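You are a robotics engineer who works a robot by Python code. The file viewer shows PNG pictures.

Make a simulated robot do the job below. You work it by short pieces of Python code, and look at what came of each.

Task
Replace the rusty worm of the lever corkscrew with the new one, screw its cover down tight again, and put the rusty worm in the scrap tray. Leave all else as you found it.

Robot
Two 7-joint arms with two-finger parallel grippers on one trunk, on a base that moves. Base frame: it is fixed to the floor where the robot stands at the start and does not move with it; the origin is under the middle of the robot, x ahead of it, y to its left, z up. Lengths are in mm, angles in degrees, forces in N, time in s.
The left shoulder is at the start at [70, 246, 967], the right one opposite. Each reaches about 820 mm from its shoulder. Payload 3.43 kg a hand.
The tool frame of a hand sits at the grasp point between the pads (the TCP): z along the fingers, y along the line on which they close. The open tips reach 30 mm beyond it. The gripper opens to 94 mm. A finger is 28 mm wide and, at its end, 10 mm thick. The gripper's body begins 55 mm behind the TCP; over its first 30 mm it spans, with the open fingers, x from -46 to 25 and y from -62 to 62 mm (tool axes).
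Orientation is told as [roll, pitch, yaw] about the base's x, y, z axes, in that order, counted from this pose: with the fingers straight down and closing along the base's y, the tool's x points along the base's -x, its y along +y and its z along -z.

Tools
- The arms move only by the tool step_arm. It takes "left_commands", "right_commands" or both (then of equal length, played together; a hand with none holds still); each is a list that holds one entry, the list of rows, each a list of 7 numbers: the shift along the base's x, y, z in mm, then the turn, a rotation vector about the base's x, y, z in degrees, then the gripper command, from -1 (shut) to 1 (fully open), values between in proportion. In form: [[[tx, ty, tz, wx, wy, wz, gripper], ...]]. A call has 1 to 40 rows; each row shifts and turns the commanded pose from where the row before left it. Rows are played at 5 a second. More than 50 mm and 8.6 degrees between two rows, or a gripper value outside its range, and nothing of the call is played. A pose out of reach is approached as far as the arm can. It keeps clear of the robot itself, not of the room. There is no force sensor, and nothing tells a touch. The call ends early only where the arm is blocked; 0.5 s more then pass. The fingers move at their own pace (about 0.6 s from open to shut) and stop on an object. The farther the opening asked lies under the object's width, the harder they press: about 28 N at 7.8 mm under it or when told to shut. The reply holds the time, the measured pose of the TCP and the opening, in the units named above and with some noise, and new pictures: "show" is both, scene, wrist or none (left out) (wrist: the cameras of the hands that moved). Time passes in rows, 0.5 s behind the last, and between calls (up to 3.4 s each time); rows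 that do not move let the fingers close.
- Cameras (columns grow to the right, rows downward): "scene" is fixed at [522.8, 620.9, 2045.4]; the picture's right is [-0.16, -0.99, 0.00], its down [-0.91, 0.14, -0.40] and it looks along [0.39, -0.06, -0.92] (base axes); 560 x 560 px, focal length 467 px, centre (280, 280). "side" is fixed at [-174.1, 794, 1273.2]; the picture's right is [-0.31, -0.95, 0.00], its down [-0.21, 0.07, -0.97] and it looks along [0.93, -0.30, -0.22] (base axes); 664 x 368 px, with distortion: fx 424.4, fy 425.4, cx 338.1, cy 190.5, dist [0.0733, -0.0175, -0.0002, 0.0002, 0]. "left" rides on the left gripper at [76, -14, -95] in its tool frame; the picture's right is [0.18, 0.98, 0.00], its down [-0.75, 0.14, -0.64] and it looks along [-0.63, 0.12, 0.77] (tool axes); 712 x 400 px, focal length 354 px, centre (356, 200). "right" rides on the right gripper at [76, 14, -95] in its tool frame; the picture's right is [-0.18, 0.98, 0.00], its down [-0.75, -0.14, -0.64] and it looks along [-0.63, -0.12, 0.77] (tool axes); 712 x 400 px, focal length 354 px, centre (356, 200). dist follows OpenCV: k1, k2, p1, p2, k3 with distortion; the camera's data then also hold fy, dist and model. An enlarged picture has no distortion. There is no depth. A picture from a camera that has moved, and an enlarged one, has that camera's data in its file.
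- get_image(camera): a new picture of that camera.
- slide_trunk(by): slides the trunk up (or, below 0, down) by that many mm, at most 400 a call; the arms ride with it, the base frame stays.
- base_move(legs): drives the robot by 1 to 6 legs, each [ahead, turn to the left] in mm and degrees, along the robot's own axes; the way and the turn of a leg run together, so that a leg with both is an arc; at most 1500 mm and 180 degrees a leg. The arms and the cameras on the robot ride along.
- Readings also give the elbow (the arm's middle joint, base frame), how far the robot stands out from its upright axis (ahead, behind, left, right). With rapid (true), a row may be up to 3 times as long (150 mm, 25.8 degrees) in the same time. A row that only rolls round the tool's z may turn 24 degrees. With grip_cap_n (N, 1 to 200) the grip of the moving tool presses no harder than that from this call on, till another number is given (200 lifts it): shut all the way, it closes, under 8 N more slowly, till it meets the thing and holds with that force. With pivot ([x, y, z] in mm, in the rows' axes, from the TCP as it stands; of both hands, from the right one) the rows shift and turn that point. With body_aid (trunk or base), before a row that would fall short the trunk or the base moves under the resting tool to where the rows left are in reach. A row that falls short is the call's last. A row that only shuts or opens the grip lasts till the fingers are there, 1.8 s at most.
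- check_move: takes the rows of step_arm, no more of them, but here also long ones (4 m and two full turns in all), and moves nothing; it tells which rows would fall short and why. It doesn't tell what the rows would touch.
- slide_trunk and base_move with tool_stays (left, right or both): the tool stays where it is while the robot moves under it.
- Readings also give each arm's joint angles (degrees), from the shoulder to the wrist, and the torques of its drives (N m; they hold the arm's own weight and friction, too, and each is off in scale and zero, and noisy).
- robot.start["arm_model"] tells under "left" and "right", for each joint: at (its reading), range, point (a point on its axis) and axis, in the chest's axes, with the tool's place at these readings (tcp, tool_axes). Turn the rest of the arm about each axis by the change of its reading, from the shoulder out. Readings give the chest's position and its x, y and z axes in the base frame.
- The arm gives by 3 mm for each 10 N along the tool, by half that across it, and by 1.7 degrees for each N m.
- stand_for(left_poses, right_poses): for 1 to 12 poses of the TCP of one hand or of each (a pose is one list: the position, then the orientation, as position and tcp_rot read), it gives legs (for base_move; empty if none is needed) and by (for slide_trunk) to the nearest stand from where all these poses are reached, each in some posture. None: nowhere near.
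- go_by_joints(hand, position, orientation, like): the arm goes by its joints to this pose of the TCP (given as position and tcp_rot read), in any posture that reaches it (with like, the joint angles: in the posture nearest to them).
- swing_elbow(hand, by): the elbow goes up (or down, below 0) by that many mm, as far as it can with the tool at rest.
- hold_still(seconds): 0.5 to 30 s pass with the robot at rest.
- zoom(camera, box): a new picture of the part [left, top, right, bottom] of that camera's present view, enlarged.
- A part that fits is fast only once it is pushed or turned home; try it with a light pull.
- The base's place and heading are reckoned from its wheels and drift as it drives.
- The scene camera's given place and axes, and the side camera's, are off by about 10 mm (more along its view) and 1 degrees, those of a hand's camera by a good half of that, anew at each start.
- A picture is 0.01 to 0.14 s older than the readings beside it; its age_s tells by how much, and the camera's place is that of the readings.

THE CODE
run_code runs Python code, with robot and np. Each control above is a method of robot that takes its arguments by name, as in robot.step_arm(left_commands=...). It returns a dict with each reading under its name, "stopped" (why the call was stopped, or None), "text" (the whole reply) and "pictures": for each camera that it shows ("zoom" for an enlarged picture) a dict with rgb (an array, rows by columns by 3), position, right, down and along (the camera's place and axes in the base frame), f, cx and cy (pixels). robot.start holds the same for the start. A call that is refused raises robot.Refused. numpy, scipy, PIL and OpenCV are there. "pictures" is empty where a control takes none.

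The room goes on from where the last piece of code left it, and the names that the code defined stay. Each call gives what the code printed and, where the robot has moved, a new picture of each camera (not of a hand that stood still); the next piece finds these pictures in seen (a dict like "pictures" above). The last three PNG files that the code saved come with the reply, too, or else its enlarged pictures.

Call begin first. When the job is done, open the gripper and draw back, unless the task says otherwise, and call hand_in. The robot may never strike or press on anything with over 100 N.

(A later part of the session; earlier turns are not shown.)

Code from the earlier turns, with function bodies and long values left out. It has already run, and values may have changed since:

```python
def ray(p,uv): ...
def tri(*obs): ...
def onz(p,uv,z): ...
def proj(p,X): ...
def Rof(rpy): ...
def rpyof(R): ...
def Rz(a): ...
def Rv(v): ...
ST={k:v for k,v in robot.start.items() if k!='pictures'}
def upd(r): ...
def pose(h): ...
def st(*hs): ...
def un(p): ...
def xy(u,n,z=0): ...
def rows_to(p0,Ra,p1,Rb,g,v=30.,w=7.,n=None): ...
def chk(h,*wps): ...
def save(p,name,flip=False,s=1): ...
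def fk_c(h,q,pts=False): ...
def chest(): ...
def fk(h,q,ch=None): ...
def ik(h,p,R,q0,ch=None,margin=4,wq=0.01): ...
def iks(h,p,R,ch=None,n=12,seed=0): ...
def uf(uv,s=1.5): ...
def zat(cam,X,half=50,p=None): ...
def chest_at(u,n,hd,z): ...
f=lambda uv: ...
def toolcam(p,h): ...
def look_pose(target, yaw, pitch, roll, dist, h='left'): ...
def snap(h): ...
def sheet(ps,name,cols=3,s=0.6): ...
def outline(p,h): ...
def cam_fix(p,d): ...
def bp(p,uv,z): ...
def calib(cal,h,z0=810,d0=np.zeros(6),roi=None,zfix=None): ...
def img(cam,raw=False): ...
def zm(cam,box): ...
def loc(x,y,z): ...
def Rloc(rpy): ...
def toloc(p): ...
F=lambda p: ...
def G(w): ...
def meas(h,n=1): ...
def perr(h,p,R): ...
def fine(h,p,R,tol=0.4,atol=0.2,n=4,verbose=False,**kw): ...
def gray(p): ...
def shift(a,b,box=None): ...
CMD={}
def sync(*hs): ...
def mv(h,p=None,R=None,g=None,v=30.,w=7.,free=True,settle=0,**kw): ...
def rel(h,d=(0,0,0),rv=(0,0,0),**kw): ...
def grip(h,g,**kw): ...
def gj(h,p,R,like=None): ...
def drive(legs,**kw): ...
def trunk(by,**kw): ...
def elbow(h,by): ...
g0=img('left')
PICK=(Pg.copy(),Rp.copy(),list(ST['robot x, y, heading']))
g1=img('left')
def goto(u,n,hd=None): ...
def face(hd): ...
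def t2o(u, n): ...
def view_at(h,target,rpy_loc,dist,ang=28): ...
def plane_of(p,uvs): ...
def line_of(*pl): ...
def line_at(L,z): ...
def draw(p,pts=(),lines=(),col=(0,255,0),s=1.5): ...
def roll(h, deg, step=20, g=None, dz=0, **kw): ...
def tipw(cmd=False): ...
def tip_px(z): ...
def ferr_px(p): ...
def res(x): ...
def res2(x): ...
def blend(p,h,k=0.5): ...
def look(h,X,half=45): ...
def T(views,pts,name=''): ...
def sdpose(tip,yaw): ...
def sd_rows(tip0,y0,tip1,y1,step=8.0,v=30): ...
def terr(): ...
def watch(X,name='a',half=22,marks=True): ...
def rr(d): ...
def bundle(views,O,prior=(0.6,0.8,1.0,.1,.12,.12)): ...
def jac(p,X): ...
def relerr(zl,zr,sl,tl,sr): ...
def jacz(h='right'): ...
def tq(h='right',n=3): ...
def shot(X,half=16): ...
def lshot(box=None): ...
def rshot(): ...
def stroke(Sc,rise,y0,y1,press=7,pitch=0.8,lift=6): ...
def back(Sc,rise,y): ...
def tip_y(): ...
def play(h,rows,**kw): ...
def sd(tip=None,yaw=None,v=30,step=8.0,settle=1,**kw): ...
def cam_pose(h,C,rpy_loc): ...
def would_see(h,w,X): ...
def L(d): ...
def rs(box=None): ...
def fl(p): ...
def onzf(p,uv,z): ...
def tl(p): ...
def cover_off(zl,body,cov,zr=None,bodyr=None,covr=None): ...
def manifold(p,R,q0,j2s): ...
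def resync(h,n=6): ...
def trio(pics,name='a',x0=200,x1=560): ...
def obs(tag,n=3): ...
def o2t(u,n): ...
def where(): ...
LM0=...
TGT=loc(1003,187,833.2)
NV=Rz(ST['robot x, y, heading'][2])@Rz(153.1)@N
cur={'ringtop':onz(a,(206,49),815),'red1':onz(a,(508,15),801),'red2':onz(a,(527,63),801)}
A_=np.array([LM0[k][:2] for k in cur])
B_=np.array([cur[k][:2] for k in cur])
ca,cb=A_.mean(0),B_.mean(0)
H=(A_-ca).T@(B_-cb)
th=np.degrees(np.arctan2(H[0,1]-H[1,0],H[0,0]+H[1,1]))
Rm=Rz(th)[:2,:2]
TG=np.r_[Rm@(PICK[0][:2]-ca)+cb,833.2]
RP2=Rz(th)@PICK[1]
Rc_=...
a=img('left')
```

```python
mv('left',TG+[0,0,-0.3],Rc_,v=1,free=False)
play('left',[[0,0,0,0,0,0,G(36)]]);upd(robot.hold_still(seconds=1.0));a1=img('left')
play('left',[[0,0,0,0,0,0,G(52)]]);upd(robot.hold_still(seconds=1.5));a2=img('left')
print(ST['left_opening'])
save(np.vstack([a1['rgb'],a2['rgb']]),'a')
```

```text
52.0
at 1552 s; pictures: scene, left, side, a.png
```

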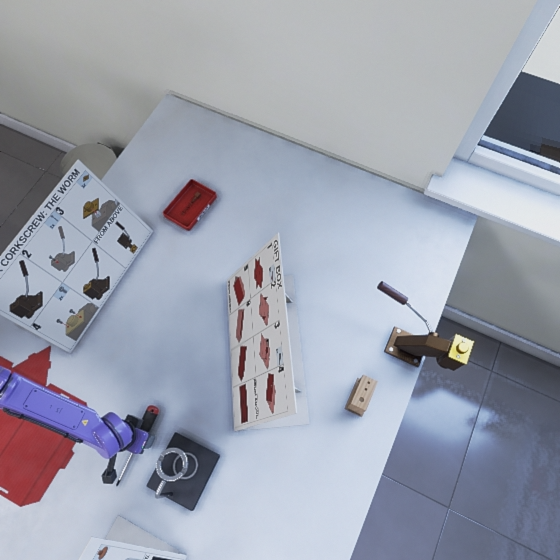

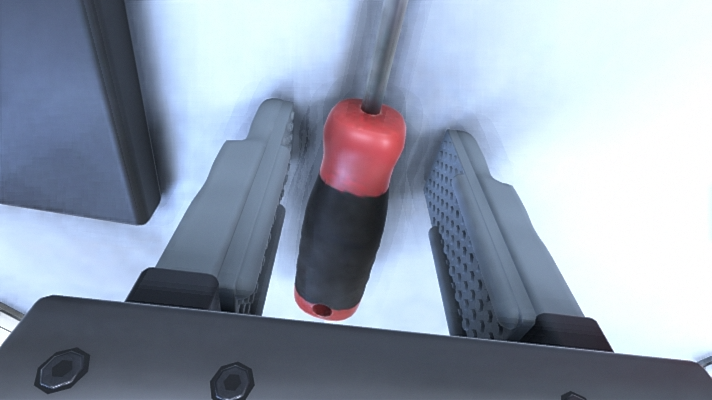

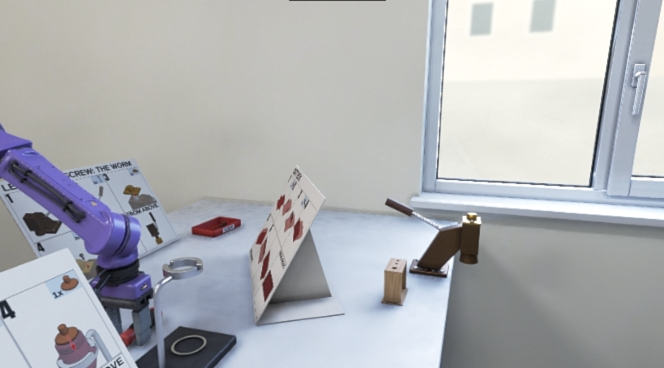

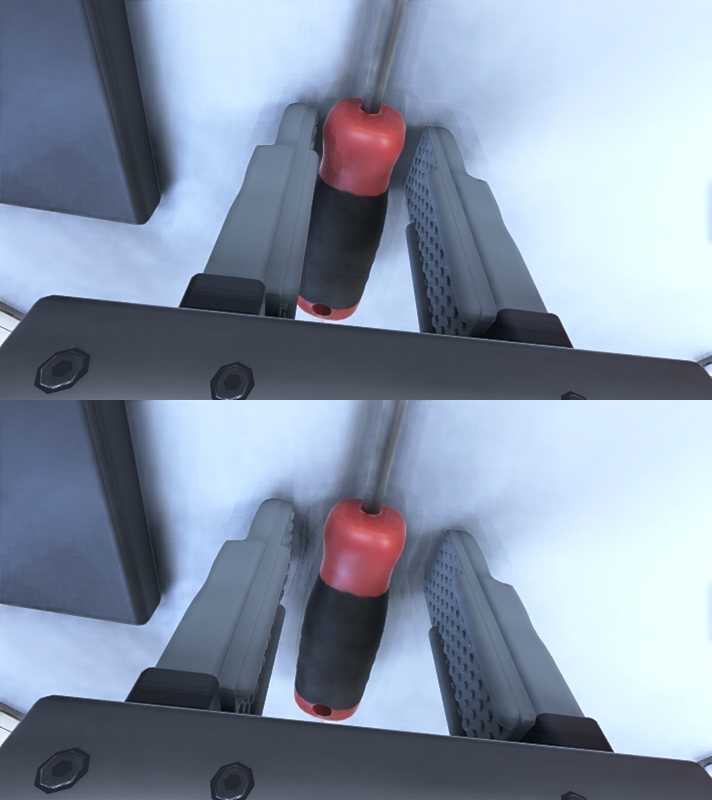

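```python
mv('left',TG+[0,0,45],Rc_,v=6,free=False)
mv('left',TG+NV*20+[0,0,180],RP2,v=15)
mv('left',np.r_[TG[:2],1170]+NV*70,RP2,g=1,v=20)
print(chk('left',(loc(510,200,1230),Rloc([0,0,60])),(loc(490,180,1230),Rloc([0,0,0]))))
mv('left',loc(510,200,1230),Rloc([0,0,60]),v=20,w=6)
mv('left',loc(490,180,1230),Rloc([0,0,0]),v=20,w=6)
print(ST['left_joint angles'],ST['stands out'],ST['left_opening'],ST['right_opening'])
s0=robot.start['pictures']['scene']['rgb'];s1=img('scene')['rgb']
save(np.hstack([s0,s1]),'a')
save(np.vstack([robot.start['pictures']['side']['rgb'],img('side')['rgb']]),'b')
```

```text
every row is in reach
[162.4, 13.7, 22.3, 93.2, 7.0, -90.2, 49.9] [555.0, 272.0, 373.0, 430.0] 94.0 93.5
at 1566 s; pictures: scene, left, side, a.png, b.png
```

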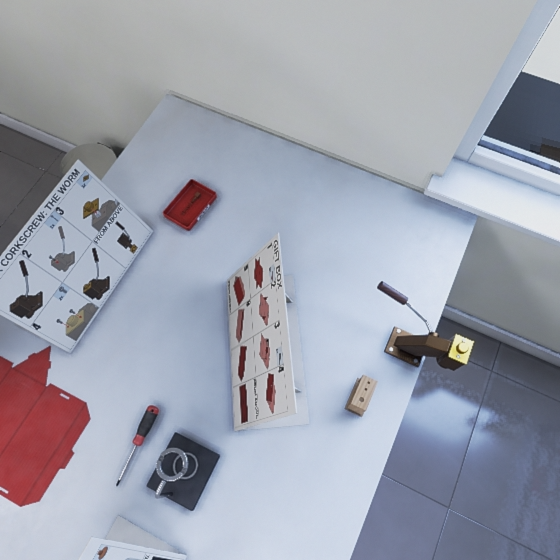

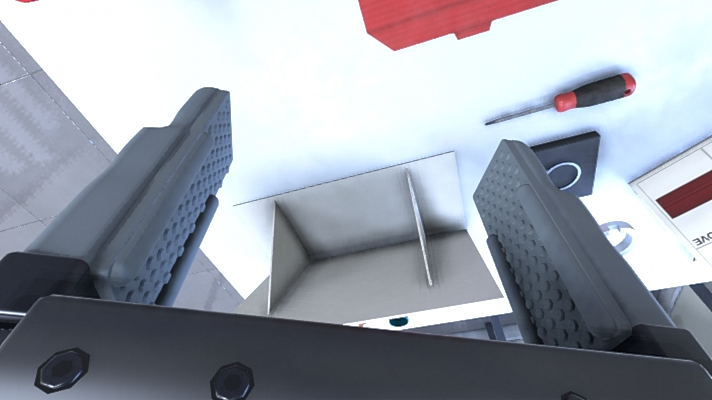

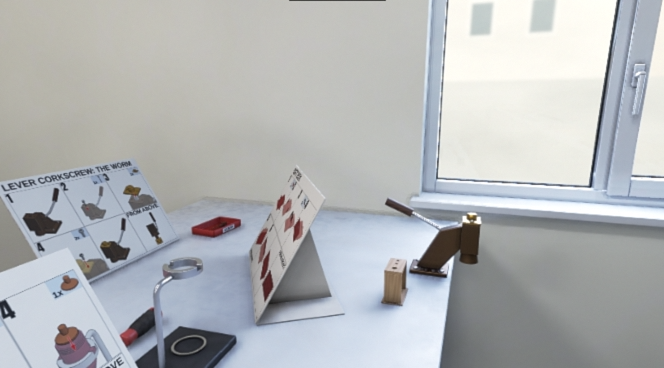

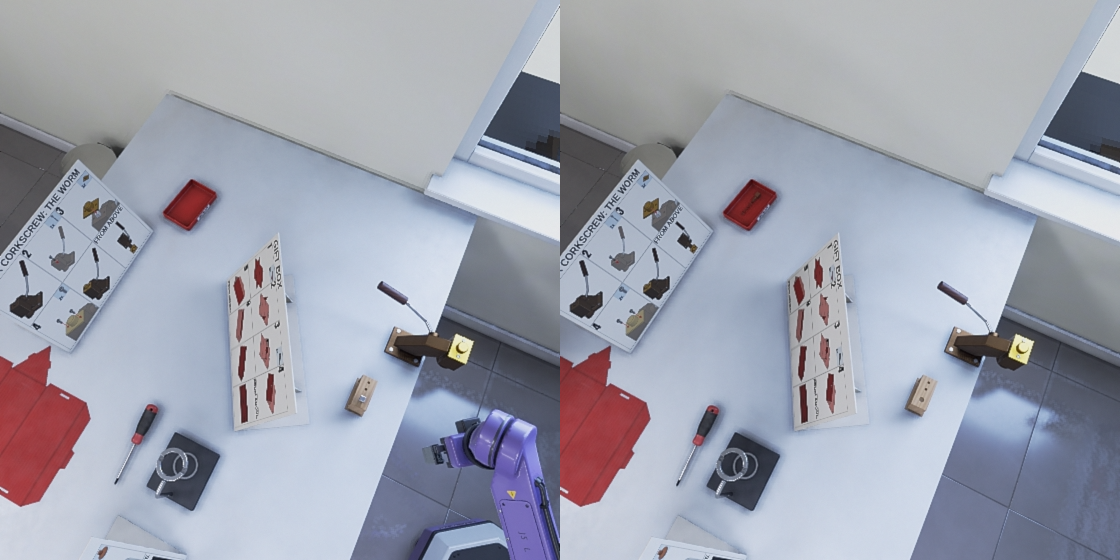

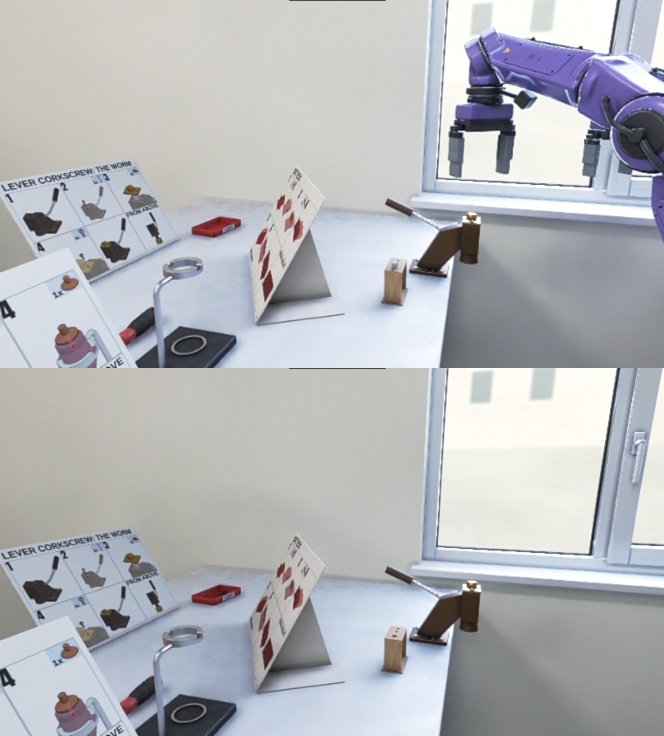

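```python
drive([[-300,0]]);where()
upd(robot.hold_still(seconds=2))
save(zm('side',[452,204,492,230]),'a');save(zm('scene',[440,328,482,370]),'b');save(zm('scene',[150,165,230,245]),'c')
```

```text
base [1282.8, 1686.1, -157.7] un (102, 1528) hd rel u -123.2
true approx (13, 1578) -119.2 94.0 93.5 [558.0, 272.0, 373.0, 430.0] None
at 1570 s; pictures: scene, right, left, side, a.png, b.png, c.png
```

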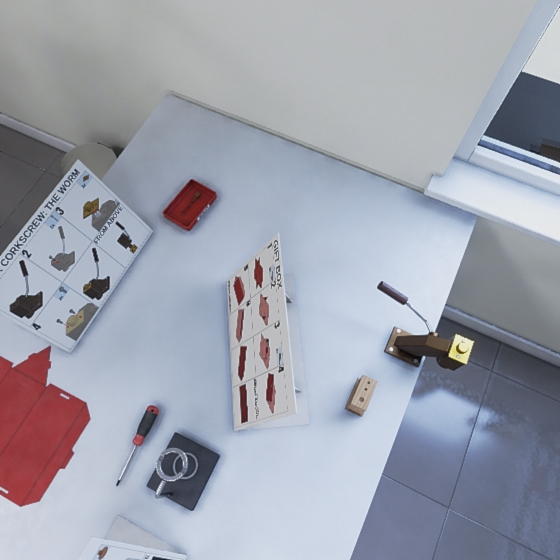

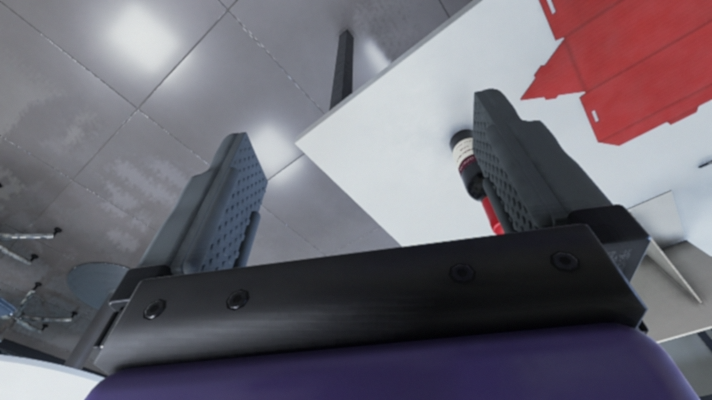

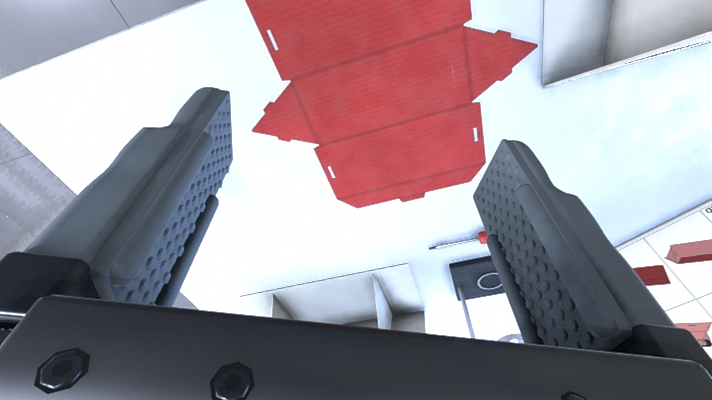

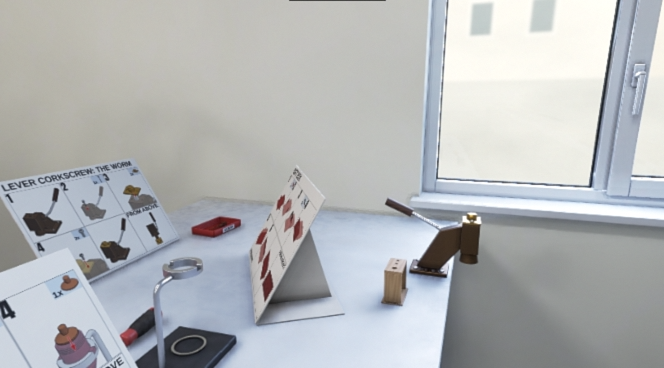

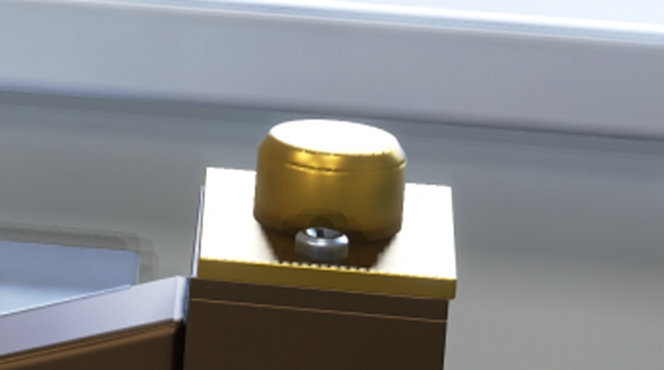

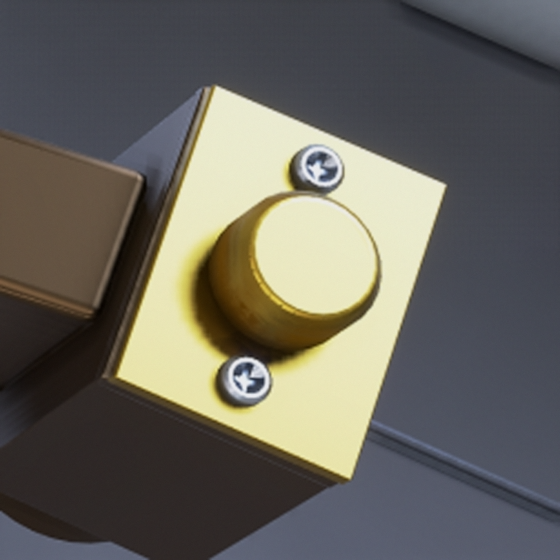

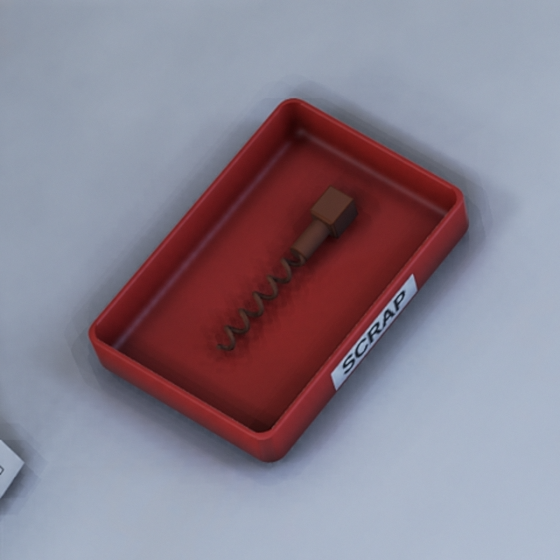

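Request:
hand_in()

```text
Handed in.
```

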